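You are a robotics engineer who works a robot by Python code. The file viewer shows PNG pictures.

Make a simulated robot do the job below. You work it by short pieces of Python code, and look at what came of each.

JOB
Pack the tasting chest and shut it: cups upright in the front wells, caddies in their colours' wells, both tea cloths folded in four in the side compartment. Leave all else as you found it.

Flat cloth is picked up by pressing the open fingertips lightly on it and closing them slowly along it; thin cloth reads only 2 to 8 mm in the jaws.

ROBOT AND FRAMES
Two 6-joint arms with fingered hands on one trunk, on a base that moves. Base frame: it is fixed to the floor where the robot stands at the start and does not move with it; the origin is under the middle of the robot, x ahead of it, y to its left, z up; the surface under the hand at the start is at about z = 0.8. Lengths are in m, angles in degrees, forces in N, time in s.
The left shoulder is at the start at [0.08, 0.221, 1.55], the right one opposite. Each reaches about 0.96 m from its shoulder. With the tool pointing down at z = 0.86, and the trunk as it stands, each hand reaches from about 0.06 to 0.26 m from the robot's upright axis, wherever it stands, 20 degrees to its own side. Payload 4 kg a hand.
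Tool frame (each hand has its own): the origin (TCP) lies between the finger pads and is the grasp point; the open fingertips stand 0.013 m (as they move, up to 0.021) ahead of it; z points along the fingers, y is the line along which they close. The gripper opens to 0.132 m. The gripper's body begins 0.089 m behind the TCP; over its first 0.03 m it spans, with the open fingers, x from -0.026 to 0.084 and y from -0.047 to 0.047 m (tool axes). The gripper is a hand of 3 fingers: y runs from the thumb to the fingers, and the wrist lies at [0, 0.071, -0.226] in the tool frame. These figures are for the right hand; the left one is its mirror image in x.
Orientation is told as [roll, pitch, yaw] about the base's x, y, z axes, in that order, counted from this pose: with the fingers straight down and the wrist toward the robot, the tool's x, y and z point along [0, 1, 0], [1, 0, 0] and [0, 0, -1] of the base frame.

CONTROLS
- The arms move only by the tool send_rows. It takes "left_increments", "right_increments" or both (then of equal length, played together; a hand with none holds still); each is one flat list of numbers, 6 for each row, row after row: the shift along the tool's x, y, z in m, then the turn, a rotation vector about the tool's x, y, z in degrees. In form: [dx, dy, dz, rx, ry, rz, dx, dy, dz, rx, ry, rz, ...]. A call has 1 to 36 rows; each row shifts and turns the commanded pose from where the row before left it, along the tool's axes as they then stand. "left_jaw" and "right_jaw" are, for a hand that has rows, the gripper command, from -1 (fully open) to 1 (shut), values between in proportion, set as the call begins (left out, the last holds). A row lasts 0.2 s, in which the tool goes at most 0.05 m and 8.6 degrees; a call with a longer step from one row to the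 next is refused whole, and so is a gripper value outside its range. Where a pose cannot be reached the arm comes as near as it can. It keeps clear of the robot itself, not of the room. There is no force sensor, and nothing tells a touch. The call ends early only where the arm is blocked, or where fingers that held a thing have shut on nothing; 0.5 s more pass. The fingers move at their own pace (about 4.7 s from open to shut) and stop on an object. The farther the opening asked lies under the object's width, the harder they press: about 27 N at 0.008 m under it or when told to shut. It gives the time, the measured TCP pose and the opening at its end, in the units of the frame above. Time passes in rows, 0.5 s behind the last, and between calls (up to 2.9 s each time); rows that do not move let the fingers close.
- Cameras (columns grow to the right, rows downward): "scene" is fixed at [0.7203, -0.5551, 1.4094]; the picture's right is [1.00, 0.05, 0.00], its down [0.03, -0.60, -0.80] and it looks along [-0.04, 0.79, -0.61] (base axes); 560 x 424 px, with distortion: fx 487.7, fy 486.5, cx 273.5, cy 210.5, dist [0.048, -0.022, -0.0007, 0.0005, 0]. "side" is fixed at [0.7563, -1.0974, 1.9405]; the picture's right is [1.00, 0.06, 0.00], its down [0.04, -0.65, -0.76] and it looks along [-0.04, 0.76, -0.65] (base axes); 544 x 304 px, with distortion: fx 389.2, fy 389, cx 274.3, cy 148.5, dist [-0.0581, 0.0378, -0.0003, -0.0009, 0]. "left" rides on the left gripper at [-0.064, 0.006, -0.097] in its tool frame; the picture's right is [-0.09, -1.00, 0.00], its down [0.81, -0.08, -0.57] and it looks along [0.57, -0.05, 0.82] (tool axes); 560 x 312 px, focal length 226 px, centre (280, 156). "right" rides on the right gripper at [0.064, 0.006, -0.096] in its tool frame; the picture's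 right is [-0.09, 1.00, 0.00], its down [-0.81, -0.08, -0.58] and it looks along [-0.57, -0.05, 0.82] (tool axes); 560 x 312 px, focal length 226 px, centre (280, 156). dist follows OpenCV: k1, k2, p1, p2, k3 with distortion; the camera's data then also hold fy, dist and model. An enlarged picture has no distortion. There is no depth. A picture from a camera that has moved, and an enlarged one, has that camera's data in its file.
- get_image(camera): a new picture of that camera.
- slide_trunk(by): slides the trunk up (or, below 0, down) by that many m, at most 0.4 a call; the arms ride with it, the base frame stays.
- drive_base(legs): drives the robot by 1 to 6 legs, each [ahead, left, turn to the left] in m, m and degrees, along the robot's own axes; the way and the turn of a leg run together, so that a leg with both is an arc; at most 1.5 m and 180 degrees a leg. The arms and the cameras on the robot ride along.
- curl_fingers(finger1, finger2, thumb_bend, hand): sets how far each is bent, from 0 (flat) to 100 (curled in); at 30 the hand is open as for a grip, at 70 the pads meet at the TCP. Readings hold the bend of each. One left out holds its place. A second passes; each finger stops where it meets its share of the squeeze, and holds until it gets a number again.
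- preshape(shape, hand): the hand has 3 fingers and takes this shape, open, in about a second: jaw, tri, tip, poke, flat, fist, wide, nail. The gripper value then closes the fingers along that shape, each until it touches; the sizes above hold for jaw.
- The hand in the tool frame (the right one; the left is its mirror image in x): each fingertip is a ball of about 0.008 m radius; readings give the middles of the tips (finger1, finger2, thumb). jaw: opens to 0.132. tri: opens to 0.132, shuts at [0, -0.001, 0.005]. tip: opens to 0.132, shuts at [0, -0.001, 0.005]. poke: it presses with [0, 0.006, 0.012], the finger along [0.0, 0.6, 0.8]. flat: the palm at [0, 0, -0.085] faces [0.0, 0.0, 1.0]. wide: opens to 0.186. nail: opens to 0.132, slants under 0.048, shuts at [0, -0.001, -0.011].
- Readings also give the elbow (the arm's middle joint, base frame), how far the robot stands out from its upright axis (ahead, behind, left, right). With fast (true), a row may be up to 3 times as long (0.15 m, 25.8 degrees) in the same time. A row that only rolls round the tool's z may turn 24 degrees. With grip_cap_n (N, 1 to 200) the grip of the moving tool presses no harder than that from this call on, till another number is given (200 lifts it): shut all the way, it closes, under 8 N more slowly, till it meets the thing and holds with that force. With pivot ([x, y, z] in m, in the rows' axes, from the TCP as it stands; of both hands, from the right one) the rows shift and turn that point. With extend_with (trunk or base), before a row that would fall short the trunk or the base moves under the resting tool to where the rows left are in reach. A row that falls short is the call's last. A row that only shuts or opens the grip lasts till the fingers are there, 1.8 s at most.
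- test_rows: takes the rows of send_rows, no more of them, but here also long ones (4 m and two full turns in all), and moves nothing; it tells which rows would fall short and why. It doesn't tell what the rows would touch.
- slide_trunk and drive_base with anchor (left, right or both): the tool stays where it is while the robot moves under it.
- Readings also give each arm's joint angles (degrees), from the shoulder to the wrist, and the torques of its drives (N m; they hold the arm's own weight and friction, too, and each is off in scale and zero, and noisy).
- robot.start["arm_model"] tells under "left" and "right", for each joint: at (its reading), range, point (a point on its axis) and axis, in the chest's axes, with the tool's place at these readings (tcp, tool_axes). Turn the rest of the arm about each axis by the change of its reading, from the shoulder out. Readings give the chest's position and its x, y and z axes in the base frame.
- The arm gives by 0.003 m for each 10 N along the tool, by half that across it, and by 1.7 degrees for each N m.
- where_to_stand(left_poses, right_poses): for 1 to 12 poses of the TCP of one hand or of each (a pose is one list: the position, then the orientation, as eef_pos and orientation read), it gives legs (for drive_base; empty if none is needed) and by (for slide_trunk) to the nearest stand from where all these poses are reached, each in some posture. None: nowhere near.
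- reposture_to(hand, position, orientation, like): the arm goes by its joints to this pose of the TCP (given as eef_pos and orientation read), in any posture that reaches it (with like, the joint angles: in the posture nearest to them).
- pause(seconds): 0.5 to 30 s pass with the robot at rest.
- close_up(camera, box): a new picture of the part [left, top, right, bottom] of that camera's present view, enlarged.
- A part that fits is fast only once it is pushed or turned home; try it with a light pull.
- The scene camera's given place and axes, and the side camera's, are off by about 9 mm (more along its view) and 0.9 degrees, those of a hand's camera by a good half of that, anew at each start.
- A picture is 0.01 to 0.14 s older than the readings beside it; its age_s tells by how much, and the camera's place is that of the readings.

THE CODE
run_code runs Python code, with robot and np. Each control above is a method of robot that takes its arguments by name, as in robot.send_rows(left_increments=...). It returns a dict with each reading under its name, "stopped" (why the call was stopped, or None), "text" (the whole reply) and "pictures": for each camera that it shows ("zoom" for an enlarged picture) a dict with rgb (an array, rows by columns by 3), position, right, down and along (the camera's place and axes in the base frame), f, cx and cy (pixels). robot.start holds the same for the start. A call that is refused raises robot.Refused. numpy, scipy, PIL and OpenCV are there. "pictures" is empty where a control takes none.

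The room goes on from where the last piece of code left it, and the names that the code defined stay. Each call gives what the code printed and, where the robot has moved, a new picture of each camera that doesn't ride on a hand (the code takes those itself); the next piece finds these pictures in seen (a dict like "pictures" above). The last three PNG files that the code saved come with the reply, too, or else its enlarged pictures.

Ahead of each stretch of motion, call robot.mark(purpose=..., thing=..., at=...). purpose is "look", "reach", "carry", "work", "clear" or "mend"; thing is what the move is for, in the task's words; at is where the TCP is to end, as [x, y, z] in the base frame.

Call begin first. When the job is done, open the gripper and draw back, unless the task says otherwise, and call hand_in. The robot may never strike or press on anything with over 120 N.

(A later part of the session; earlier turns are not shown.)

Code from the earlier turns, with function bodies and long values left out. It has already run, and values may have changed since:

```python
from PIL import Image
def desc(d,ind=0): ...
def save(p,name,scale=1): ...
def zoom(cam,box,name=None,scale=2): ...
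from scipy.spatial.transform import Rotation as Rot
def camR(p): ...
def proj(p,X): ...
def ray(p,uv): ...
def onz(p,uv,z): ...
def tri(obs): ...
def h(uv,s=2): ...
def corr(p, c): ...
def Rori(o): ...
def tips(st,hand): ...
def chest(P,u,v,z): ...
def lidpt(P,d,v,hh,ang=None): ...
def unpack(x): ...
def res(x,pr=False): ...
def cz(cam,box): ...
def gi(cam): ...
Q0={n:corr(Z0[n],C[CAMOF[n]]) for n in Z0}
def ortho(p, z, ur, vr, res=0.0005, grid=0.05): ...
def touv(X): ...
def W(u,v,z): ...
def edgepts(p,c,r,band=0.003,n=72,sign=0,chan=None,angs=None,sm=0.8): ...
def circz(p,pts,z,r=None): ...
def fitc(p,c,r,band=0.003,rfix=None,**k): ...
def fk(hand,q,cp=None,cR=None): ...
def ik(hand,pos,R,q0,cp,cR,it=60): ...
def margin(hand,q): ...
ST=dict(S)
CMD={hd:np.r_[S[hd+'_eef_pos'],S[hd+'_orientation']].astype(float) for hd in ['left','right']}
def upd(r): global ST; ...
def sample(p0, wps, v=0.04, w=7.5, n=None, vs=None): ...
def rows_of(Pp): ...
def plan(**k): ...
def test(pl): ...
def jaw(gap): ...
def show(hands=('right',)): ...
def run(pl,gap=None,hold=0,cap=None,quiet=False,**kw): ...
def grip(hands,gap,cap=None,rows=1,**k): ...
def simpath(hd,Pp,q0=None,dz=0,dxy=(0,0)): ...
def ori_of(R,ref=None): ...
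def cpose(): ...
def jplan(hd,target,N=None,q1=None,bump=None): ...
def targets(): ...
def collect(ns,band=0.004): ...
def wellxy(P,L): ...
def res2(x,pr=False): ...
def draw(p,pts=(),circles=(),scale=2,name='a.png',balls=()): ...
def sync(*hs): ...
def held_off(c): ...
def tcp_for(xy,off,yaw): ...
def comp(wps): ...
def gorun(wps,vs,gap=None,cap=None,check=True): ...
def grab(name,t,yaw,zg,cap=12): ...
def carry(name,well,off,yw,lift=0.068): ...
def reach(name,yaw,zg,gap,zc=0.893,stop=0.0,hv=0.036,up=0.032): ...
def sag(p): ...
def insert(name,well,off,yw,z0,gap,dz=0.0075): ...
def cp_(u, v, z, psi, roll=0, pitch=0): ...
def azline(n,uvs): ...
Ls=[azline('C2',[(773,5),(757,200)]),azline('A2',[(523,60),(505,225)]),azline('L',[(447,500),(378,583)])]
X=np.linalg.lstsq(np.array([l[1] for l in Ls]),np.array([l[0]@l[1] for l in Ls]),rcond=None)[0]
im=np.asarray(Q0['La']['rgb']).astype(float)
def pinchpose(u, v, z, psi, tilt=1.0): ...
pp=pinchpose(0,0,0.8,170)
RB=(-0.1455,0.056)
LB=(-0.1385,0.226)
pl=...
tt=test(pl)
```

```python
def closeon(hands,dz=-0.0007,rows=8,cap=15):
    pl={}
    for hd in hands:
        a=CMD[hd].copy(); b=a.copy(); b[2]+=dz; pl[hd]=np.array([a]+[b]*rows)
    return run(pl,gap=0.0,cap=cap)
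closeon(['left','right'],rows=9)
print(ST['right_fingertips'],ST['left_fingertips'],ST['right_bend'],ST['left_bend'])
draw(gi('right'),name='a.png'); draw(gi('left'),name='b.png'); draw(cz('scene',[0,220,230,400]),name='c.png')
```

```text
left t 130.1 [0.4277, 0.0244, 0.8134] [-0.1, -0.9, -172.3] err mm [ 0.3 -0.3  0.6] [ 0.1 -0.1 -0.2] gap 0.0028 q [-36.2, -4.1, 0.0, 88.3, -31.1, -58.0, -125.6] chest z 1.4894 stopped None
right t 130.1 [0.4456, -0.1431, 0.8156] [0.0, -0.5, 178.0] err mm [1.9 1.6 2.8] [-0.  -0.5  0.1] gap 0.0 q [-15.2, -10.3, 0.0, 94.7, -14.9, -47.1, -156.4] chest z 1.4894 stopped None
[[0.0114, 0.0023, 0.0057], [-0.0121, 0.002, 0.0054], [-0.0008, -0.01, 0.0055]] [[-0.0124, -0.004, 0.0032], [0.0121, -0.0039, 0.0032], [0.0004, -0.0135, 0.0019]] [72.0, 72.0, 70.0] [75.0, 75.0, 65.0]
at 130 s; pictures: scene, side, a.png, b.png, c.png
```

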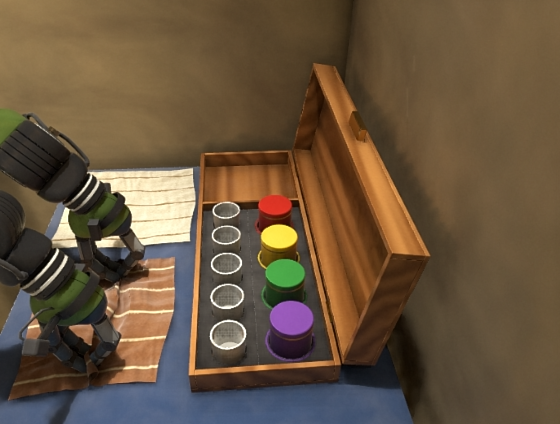

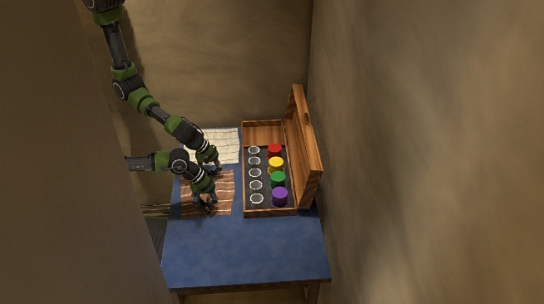

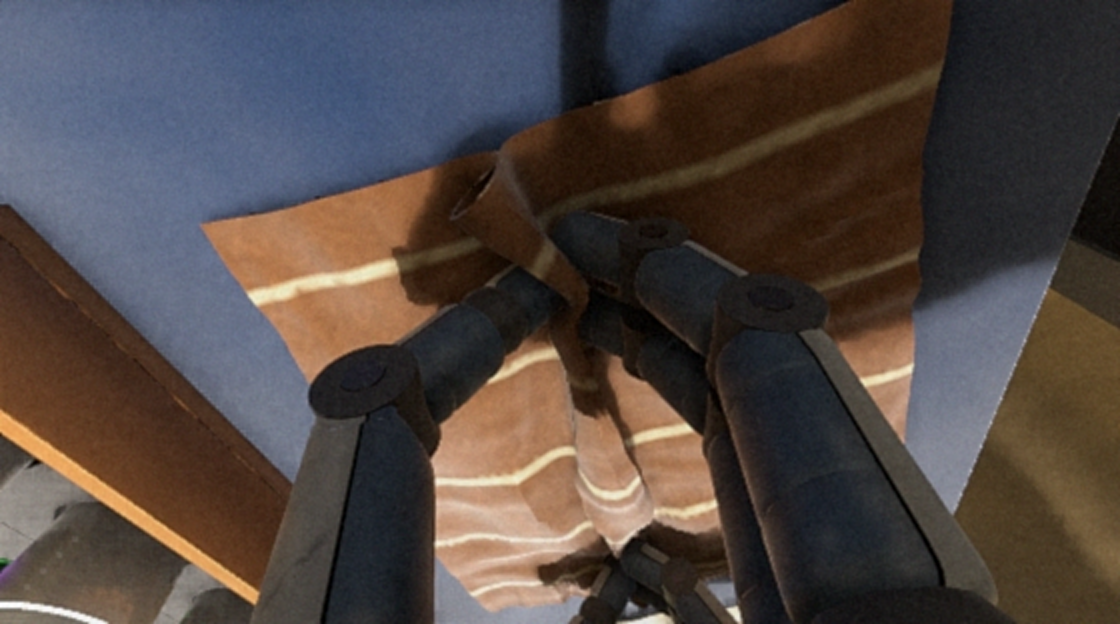

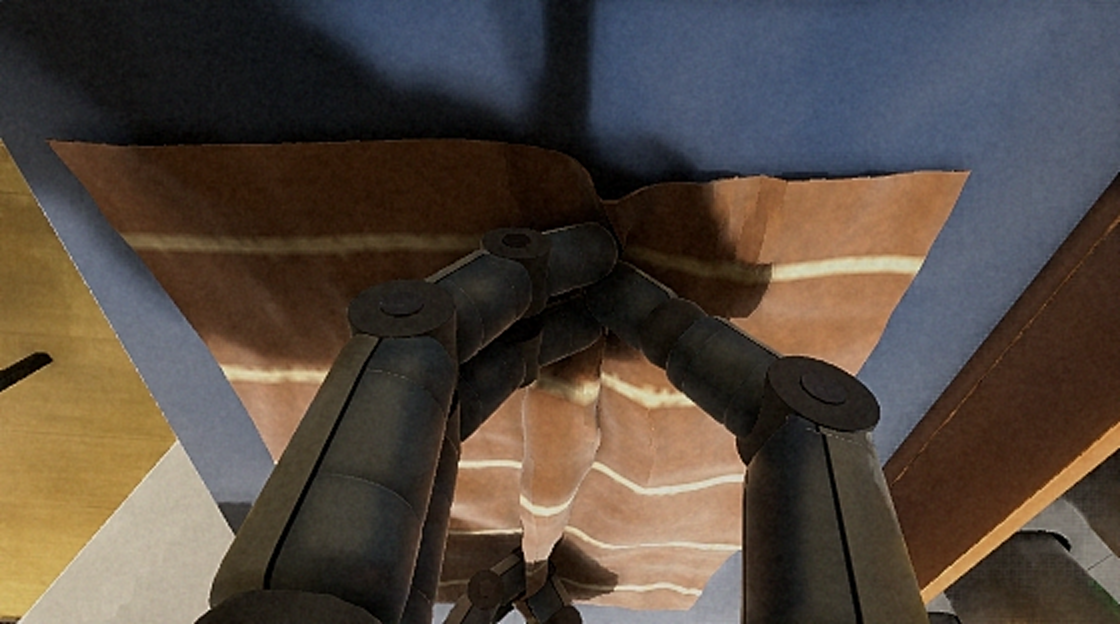

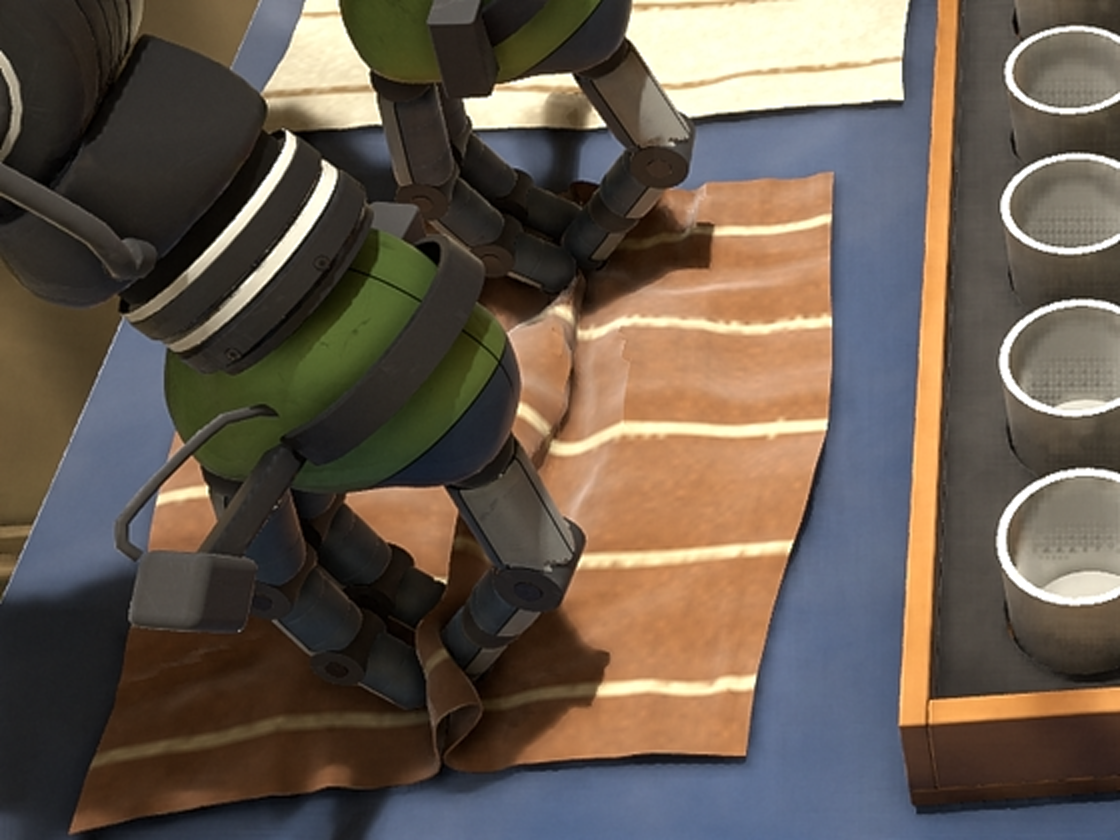

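```python
def bright(p,name,g=0.6,scale=2,k=255):
    im=np.asarray(p['rgb']).astype(float); Image.fromarray(np.clip((im/255)**g*k,0,255).astype(np.uint8)).resize((im.shape[1]*scale,im.shape[0]*scale),Image.LANCZOS).save(name)
bright(cz('left',[220,60,380,200]),'a.png',0.55,k=330); bright(cz('right',[255,245,365,312]),'b.png'); bright(cz('scene',[80,245,160,305]),'c.png')
```

```text
at 130 s; pictures: a.png, b.png, c.png
```

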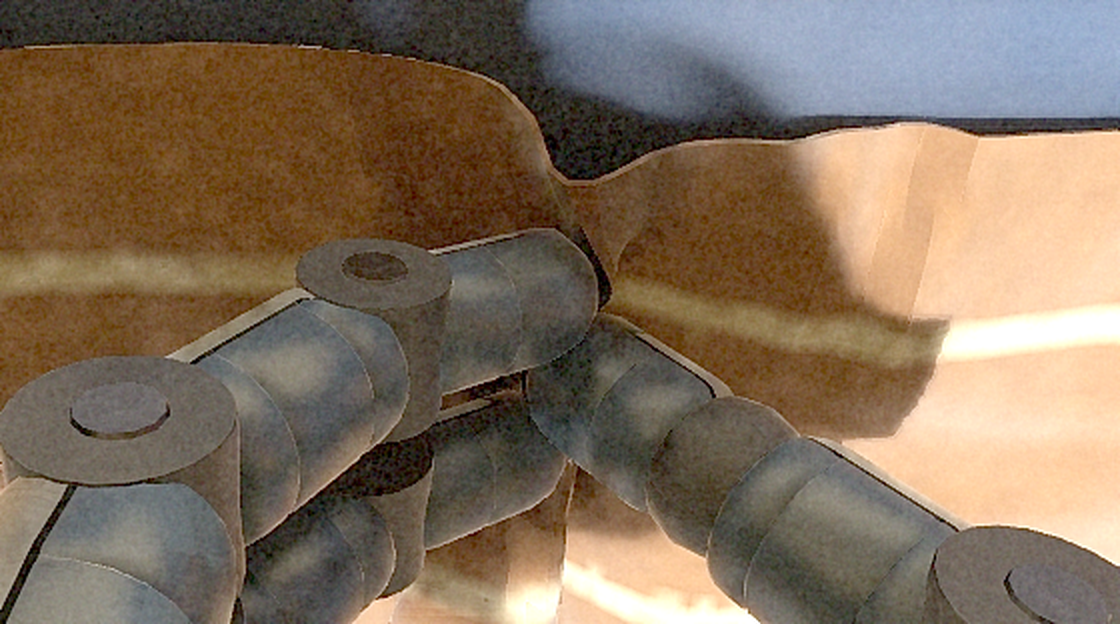

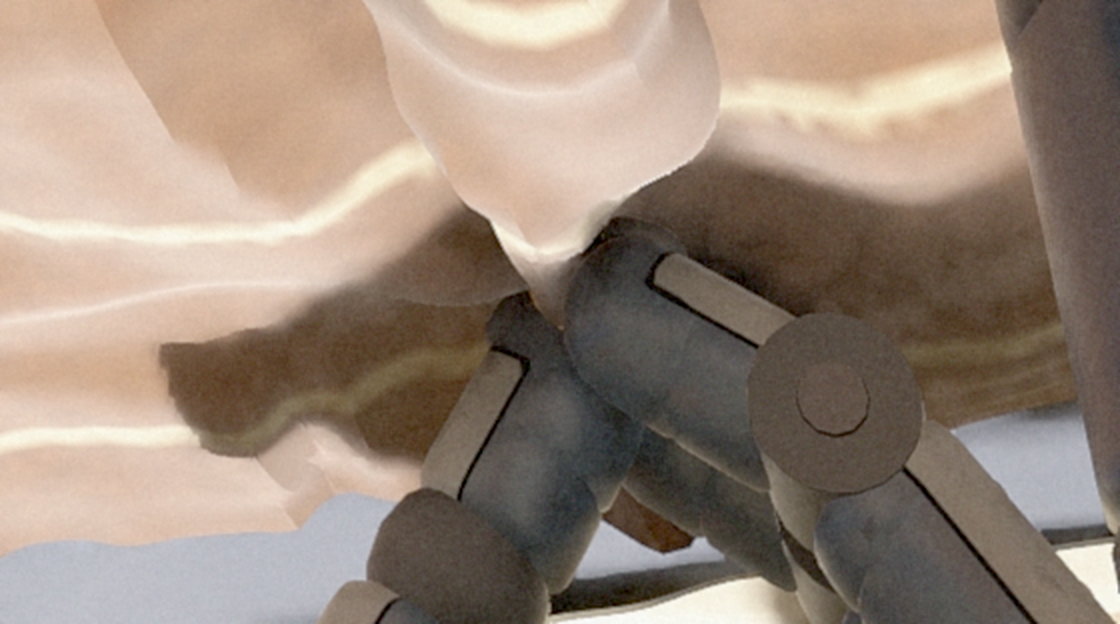

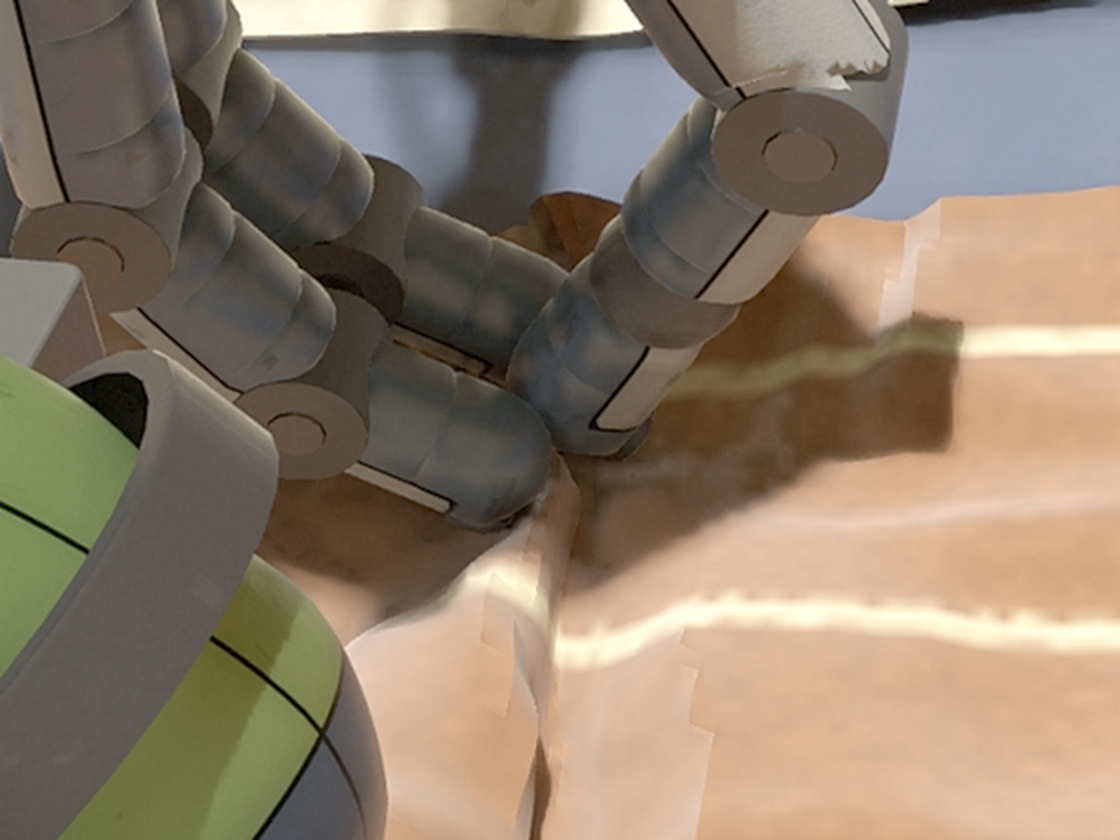

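```python
pL=gi('left'); pR=gi('right'); pS=cz('scene',[0,220,230,400])
def gam(im,g=0.7): return np.clip((im/255.)**g*270,0,255).astype(np.uint8)
Image.fromarray(gam(ortho(pL,0.803,(-0.32,0.02),(-0.04,0.33),0.0004))).save('a.png')
Image.fromarray(gam(ortho(pR,0.803,(-0.32,0.02),(-0.04,0.33),0.0004))).save('b.png')
Image.fromarray(gam(ortho(pS,0.803,(-0.32,0.02),(-0.04,0.33),0.0004))).save('c.png')
print(touv(tips(ST,'left')),touv(tips(ST,'right')))
```

```text
[[-0.1342  0.2381]
 [-0.1344  0.2136]
 [-0.1248  0.2253]] [[-0.1477  0.0465]
 [-0.1434  0.0696]
 [-0.1335  0.0564]]
at 130 s; pictures: a.png, b.png, c.png
```

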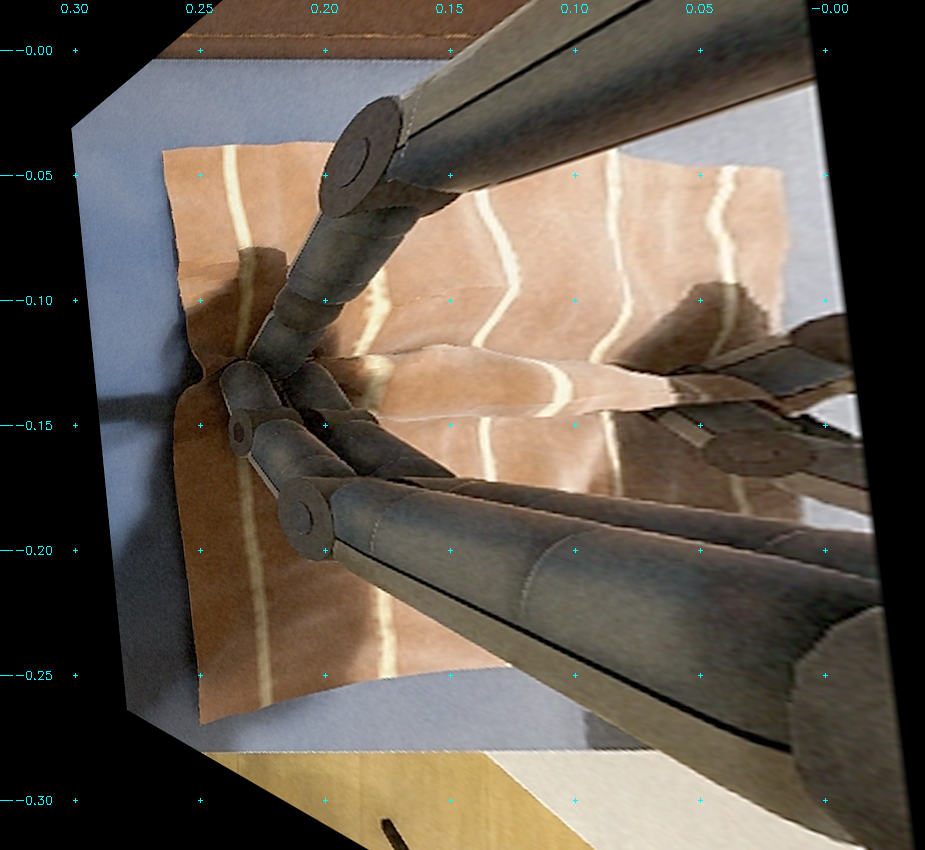

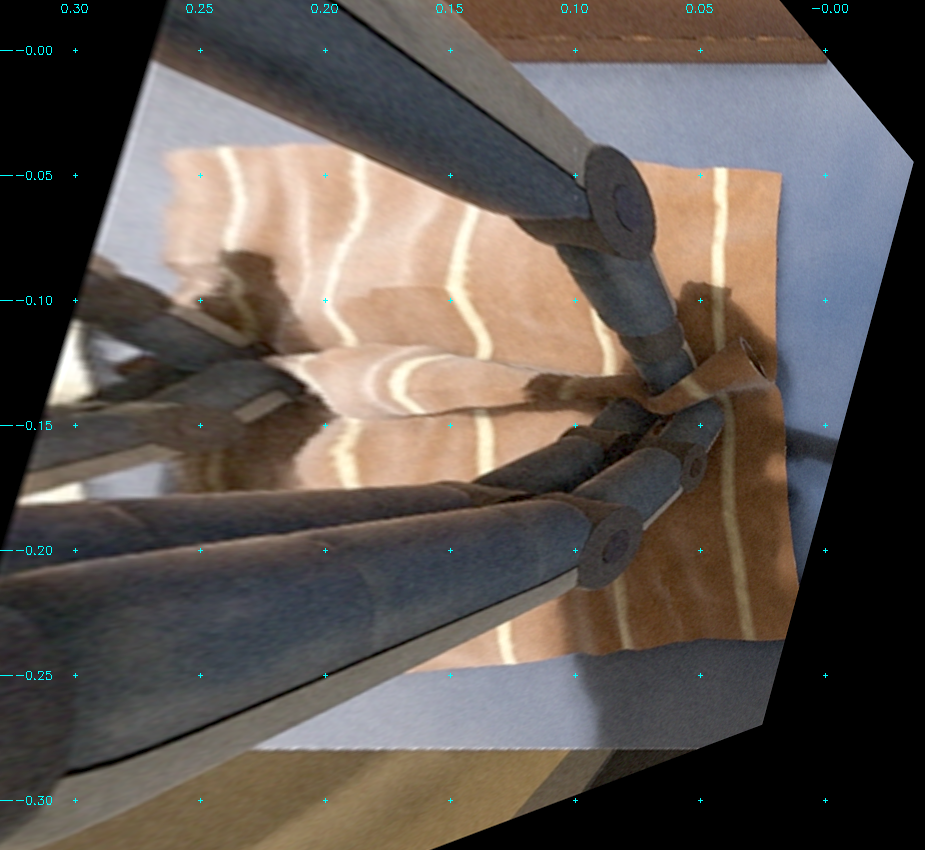

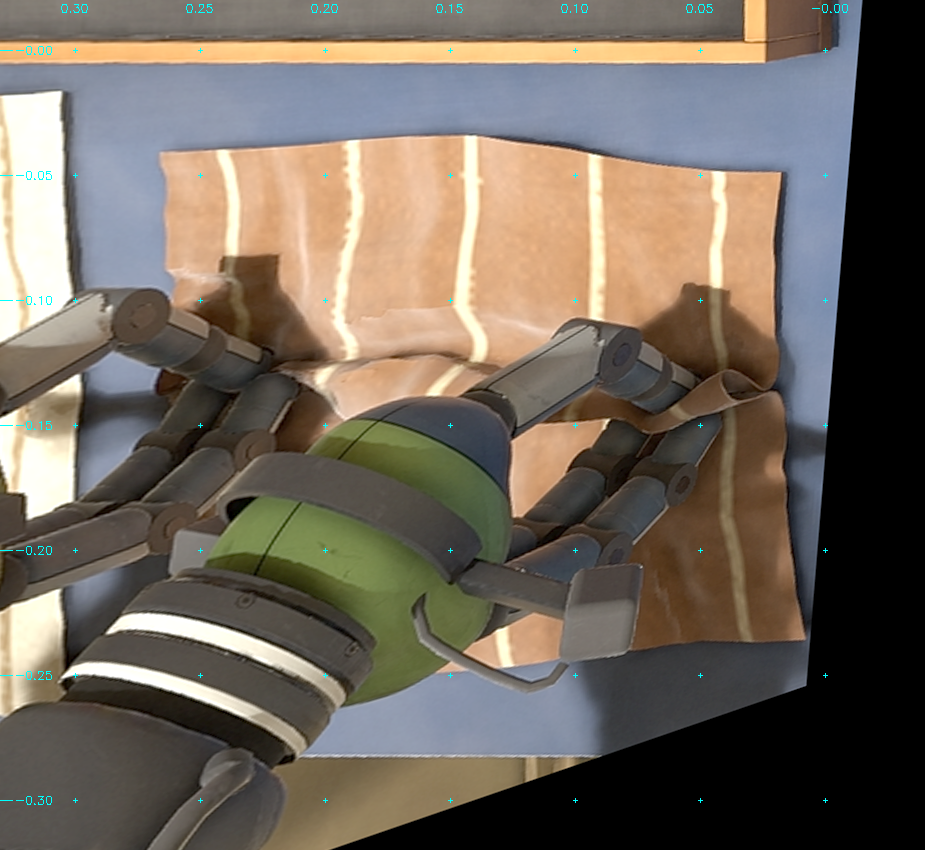

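```python
robot.mark(purpose='mend',thing='brown tea cloth',at=cp_(-0.149,0.226,0.811,-180)[:3].tolist())
a=CMD['left'].copy(); up=a.copy(); up[2]=0.822
run({'left':np.array([a,up,up])},quiet=True)
hv=pinchpose(-0.149,0.226,0.822,-180,0.3)
run({'left':np.linspace(up,hv,8)},gap=0.036)
draw(gi('left'),name='a.png')
run(plan(left=[pinchpose(-0.149,0.226,0.8112,-180,0.3)],v=0.006)); print(tips(ST,'left'))
closeon(['left'],dz=-0.0005,rows=7)
print(ST['left_fingertips'],ST['left_bend'])
draw(gi('left'),name='b.png'); bright(cz('scene',[80,245,160,305]),'c.png')
```

```text
left t 132.5 [0.4176, 0.0237, 0.8222] [-0.1, -0.5, -172.3] err mm [0.6 0.5 0.2] [ 0.1  0.2 -0.2] gap 0.0353 q [-37.6, -5.7, 0.0, 91.4, -31.6, -59.7, -124.9] chest z 1.4894 stopped None
left t 133.5 [0.4177, 0.0236, 0.8149] [0.0, -0.3, -172.3] err mm [0.7 0.4 3.7] [ 0.  -0.  -0.2] gap 0.036 q [-37.6, -5.5, 0.0, 89.8, -32.3, -58.4, -123.8] chest z 1.4896 stopped None
[[0.3901 0.0321 0.8096]
 [0.3937 0.0084 0.8108]
 [0.4439 0.027  0.8109]]
left t 137.0 [0.4195, 0.0222, 0.8156] [0.2, -0.1, -172.3] err mm [ 2.5 -1.   4.9] [-0.2 -0.2 -0.2] gap 0.0 q [-37.6, -5.3, 0.0, 89.8, -32.4, -58.3, -123.7] chest z 1.4894 stopped None
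[[-0.0118, 0.0021, 0.0054], [0.0119, 0.0026, 0.0059], [-0.0001, -0.0102, 0.0052]] [72.0, 72.0, 70.0]
at 137 s; pictures: scene, side, a.png, b.png, c.png
```

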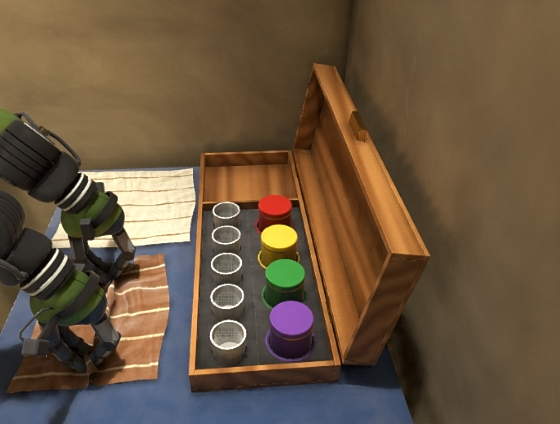

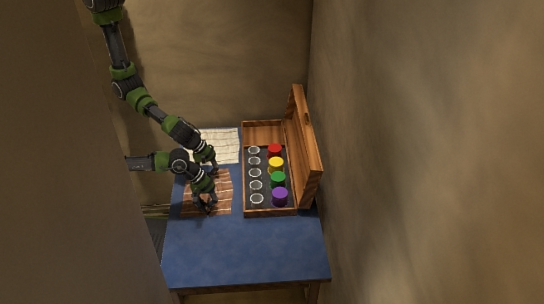

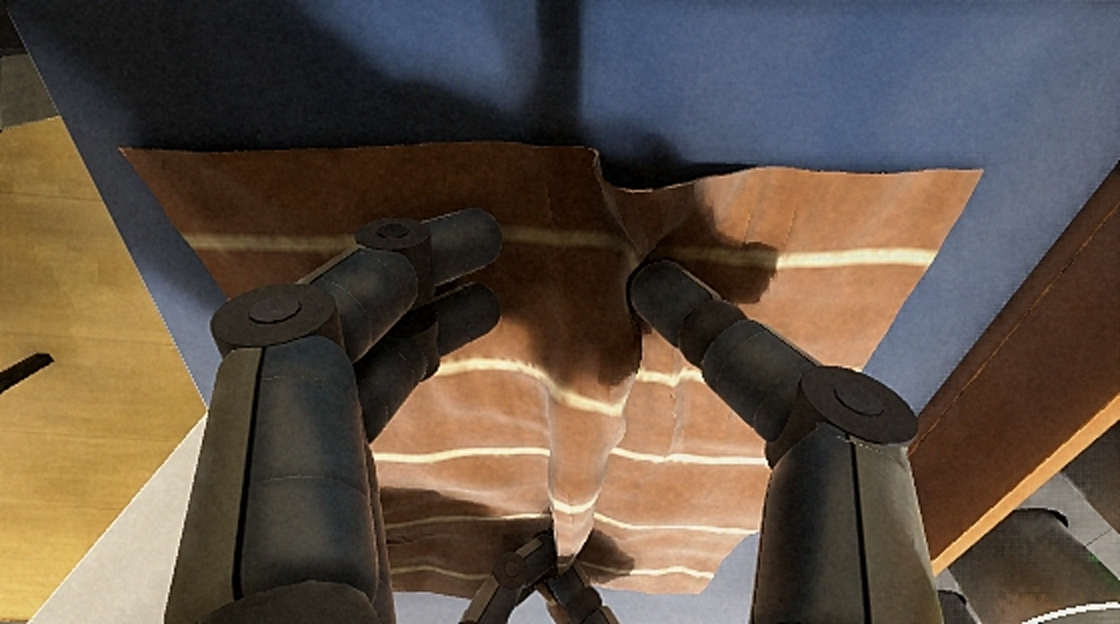

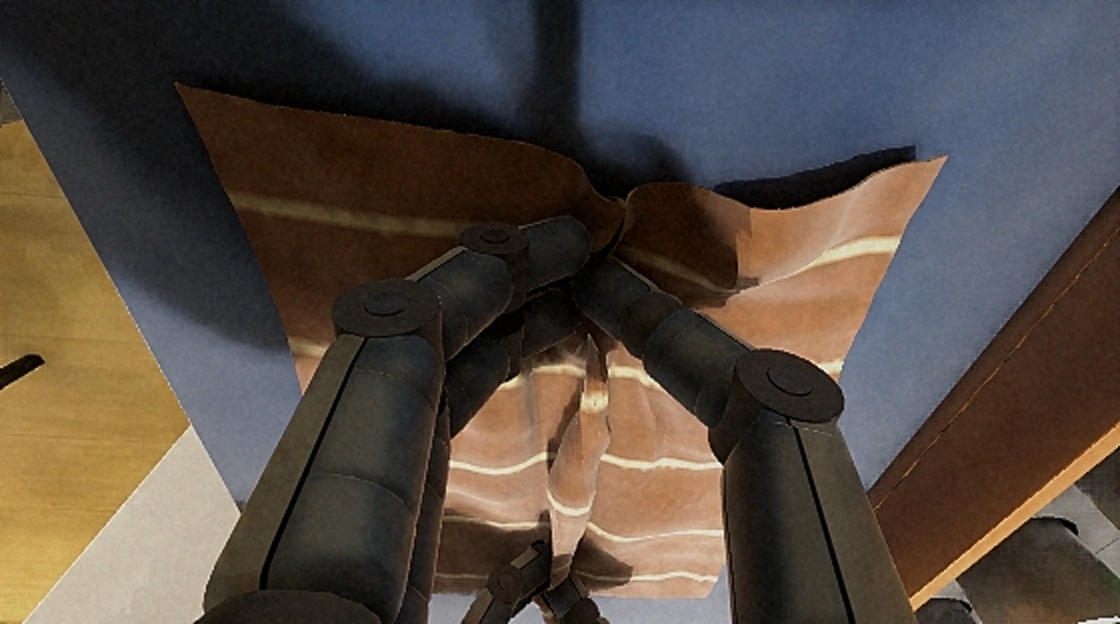

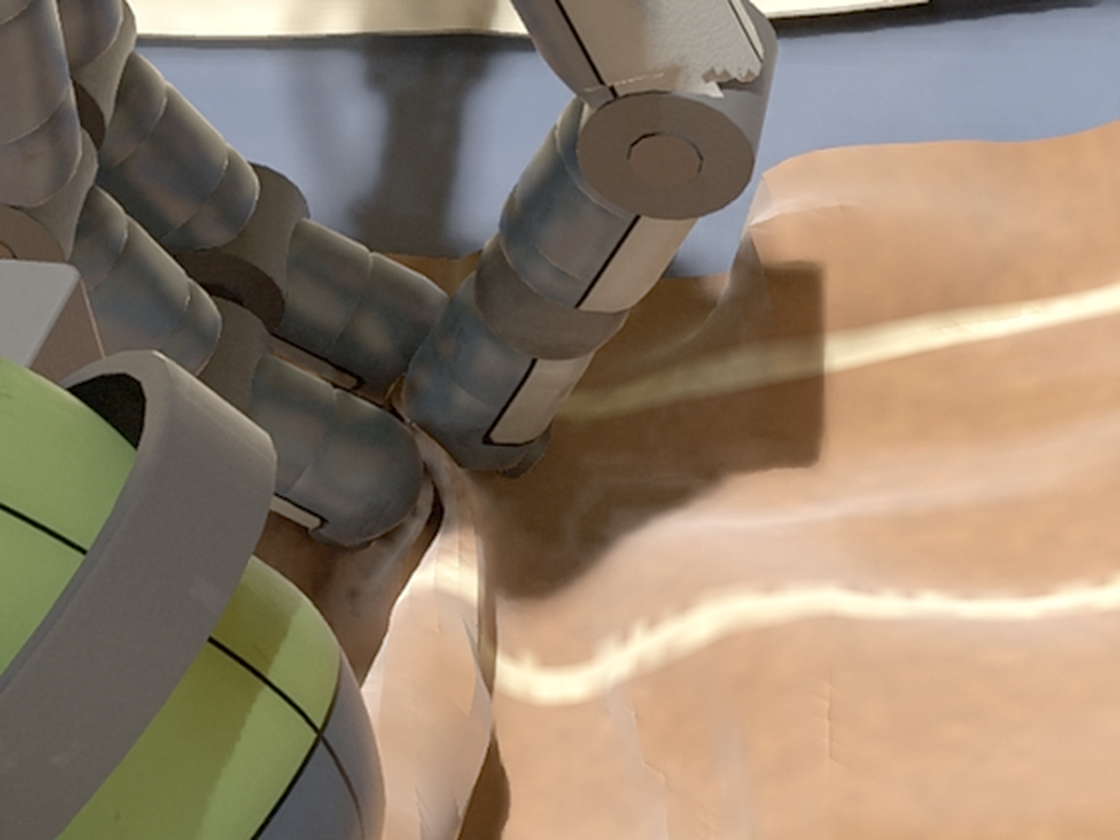

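```python
robot.mark(purpose='work',thing='brown tea cloth',at=cp_(-0.15,0.056,0.955,170)[:3].tolist())
run(plan(right=[cp_(-0.147,0.056,0.865,170)],left=[cp_(-0.147,0.226,0.865,-180)],v=0.014))
print(ST['right_bend'],ST['left_bend'])
draw(gi('right'),name='a.png'); draw(gi('left'),name='b.png'); draw(cz('scene',[0,200,230,400]),name='c.png')
```

```text
left t 138.5 [0.4186, 0.0229, 0.865] [0.0, 0.0, -172.3] err mm [-0.4 -0.6  0. ] [ 0.   0.  -0.2] gap 0.0 q [-37.8, -6.6, 0.0, 99.3, -30.3, -65.5, -128.5] chest z 1.4894 stopped None
right t 138.5 [0.4422, -0.1446, 0.8645] [-0.1, 0.1, 178.1] err mm [-0.   0.3 -0.5] [ 0.1 -0.1  0.2] gap 0.0 q [-15.1, -12.3, 0.0, 104.6, -13.4, -54.1, -158.8] chest z 1.4894 stopped None
[72.0, 72.0, 70.0] [72.0, 72.0, 70.0]
at 139 s; pictures: scene, side, a.png, b.png, c.png
```

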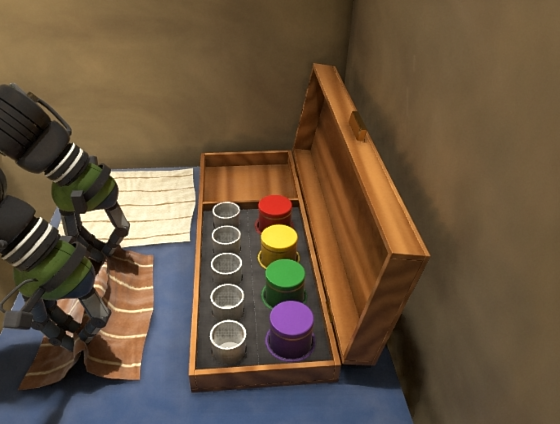

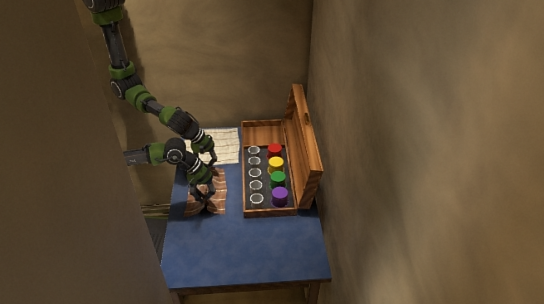

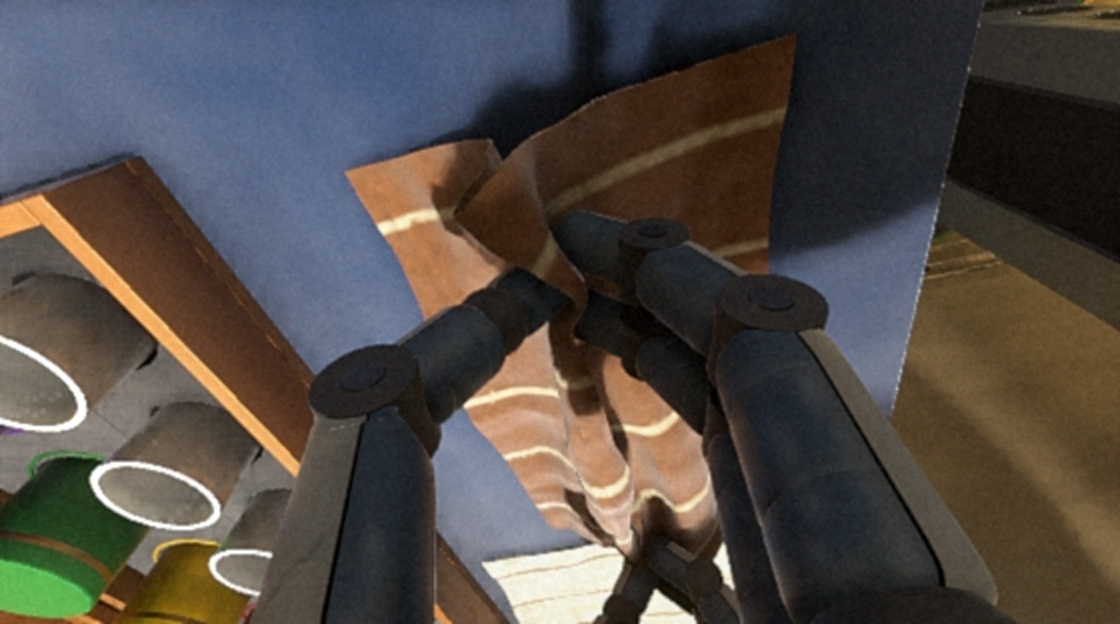

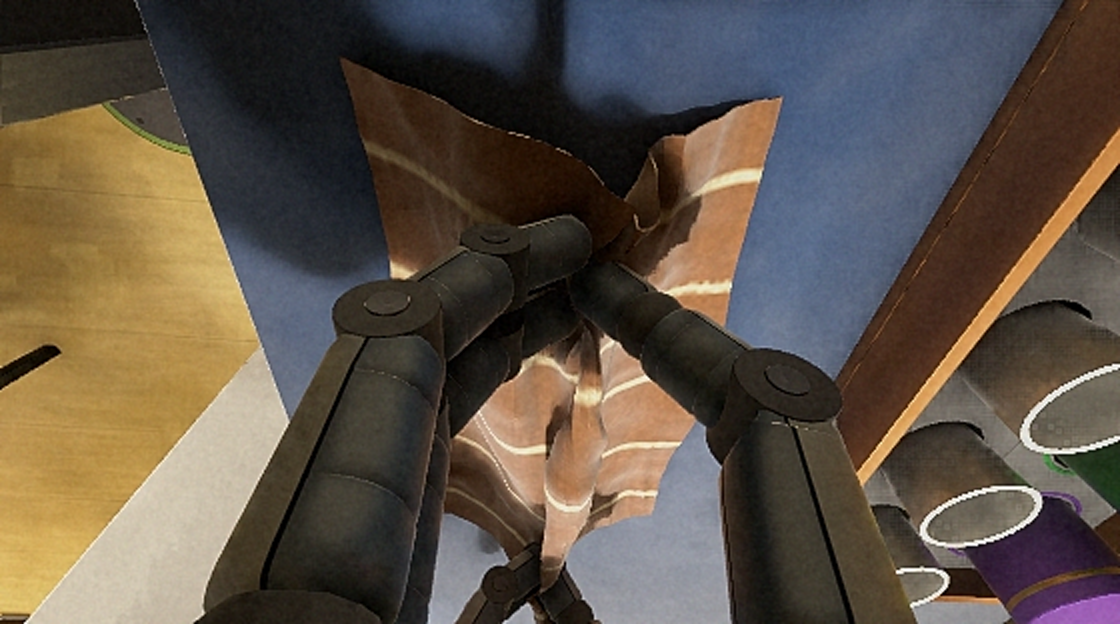

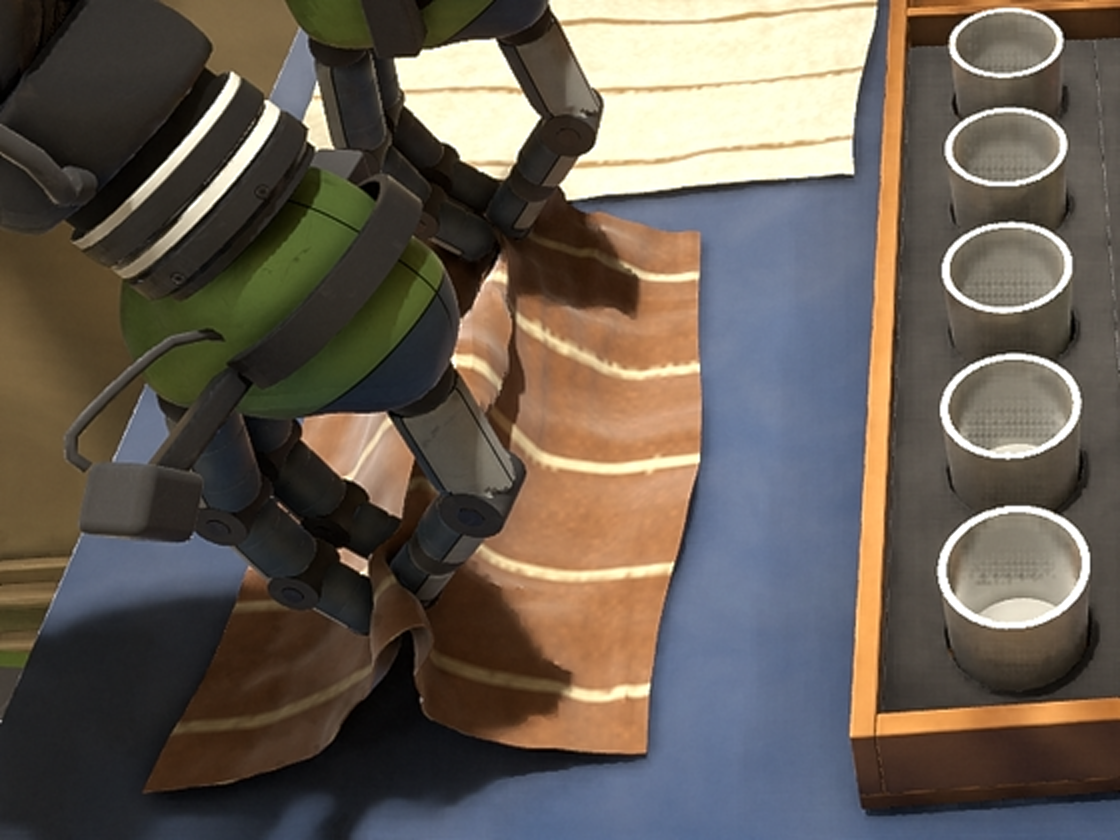

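```python
def two(c,al,z,half=0.085,pr=None,plf=None,lean=0):
    a=np.radians(al); e=np.array([np.sin(a),np.cos(a)]); c=np.array(c)
    ro,pi=(lean*np.sin(a),lean*np.cos(a))
    return cp_(*(c-half*e),z,170-al*0.8 if pr is None else pr,ro,pi),cp_(*(c+half*e),z,-180-al*0.8 if plf is None else plf,ro,pi)
al=25; dd=np.array([np.cos(np.radians(al)),-np.sin(np.radians(al))]); cc=np.array([-0.15,0.132])
w=[two((-0.15,0.141),1,0.915),two((-0.18,0.152),12,0.94),two(cc-0.078*dd,al,0.935)]
pl=plan(right=[x[0] for x in w],left=[x[1] for x in w],vs=[0.016,0.014,0.012])
print(np.linalg.norm(pl['right'][:,:3]-pl['left'][:,:3],axis=1))
tt=test(pl); print(tt)
if tt.startswith('every'):
    run(pl)
    draw(gi('right'),name='a.png'); draw(gi('left'),name='b.png'); draw(cz('side',[150,130,270,230]),name='c.png')
```

```text
[0.17   0.1703 0.1707 0.1709 0.1705 0.1685 0.1666 0.1665 0.1678 0.1693 0.17   0.1704 0.1703 0.17  ]
every row is in reach
left fingertips at the last pose, as now bent (base frame): [[0.38, 0.046, 0.929], [0.374, 0.023, 0.929], [0.389, 0.032, 0.93]]
right fingertips at the last pose, as now bent (base frame): [[0.322, -0.138, 0.928], [0.332, -0.116, 0.929], [0.338, -0.132, 0.929]]
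left t 141.6 [0.3796, 0.0336, 0.9357] [-0.2, -0.1, 167.6] err mm [ 0.2 -0.6  0.7] [ 0.2  0.1 -0.3] gap 0.0 q [-36.9, -14.0, 0.0, 117.8, -16.9, -67.5, -154.2] chest z 1.4894 stopped None
right t 141.6 [0.3293, -0.1285, 0.935] [-0.2, -0.1, 157.9] err mm [ 0.  -0.2  0. ] [0.2 0.  0. ] gap 0.0 q [-32.9, -25.2, 0.0, 126.0, -32.5, -77.2, -124.4] chest z 1.4894 stopped None
at 142 s; pictures: scene, side, a.png, b.png, c.png
```

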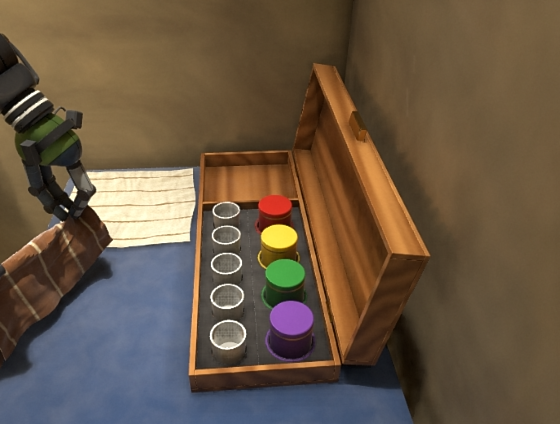

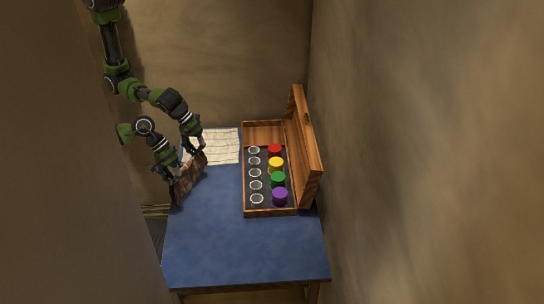

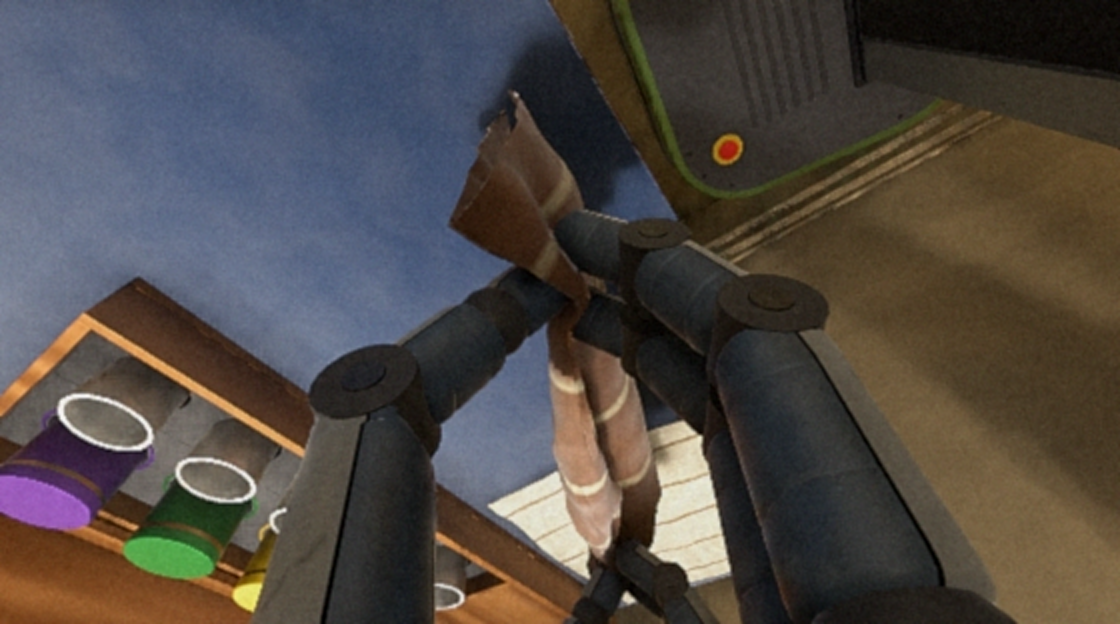

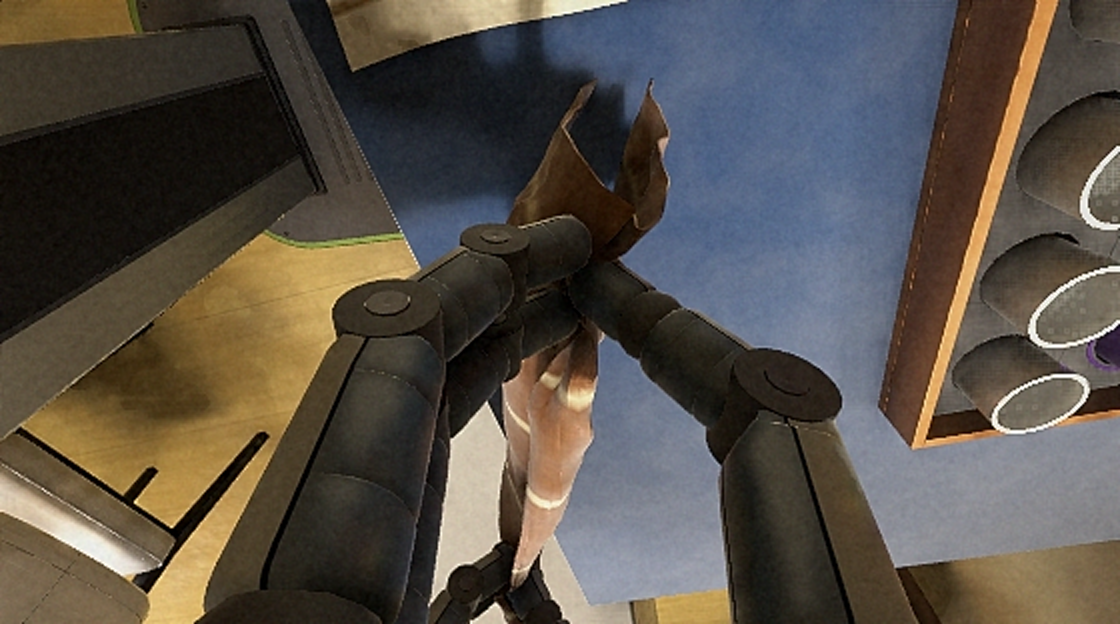

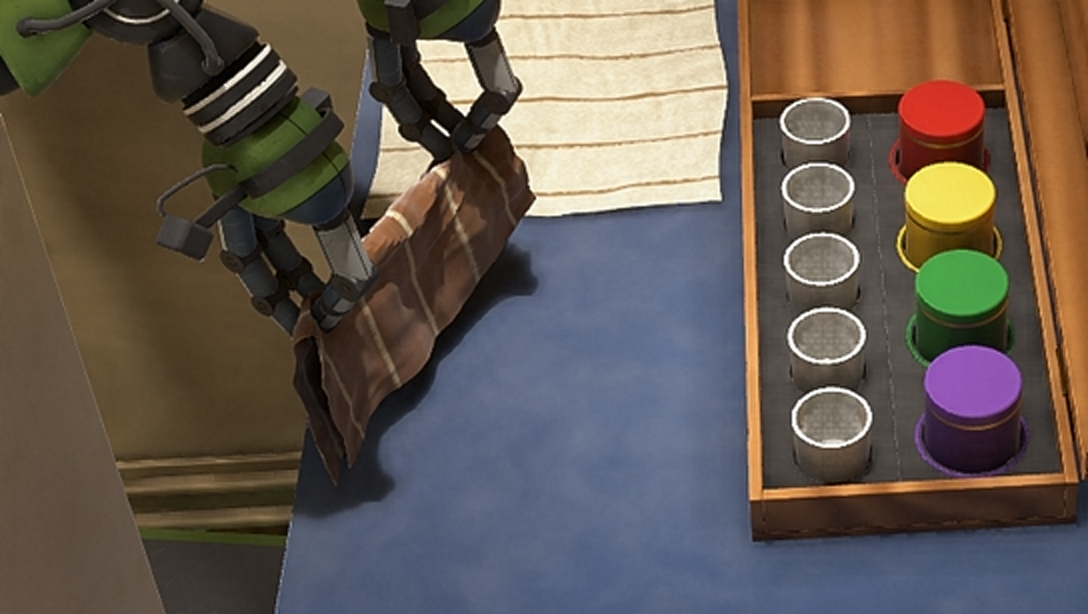

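```python
cc=np.array([-0.153,0.133])
w=[two(cc+s*dd,al,z,lean=l) for s,z,l in [(-0.068,0.915,0),(-0.04,0.893,2),(0.0,0.865,5),(0.034,0.838,8),(0.052,0.822,10)]]
pl=plan(right=[x[0] for x in w],left=[x[1] for x in w],v=0.014)
print(Rori(pl['left'][-1][3:])[:,2],Rori(pl['right'][-1][3:])[:,2])
tt=test(pl); print(tt)
if tt.startswith('every'):
    robot.mark(purpose='work',thing='brown tea cloth',at=pl['right'][-1][:3].tolist())
    run(pl)
    draw(gi('right'),name='a.png'); draw(gi('left'),name='b.png'); draw(cz('scene',[0,220,230,400]),name='c.png')
```

```text
[-0.1657  0.0515 -0.9848] [-0.1657  0.0515 -0.9848]
every row is in reach
left fingertips at the last pose, as now bent (base frame): [[0.5, 0.008, 0.817], [0.494, -0.015, 0.816], [0.508, -0.006, 0.815]]
right fingertips at the last pose, as now bent (base frame): [[0.442, -0.175, 0.816], [0.452, -0.153, 0.817], [0.458, -0.169, 0.815]]
left t 145.3 [0.4999, -0.004, 0.8219] [-1.1, -9.9, 167.3] err mm [-0.6 -0.5 -0.1] [ 0.2 -0.1 -0.3] gap 0.0 q [-29.8, 11.2, 0.0, 73.1, -11.3, -56.0, -159.4] chest z 1.4894 stopped None
right t 145.3 [0.4502, -0.1652, 0.8217] [0.7, -9.9, 157.6] err mm [-0.2  0.8 -0.3] [ 0.2 -0.1  0.1] gap 0.0 q [-11.6, -4.5, 0.0, 91.5, -19.0, -62.8, -141.1] chest z 1.4894 stopped None
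at 145 s; pictures: scene, side, a.png, b.png, c.png
```

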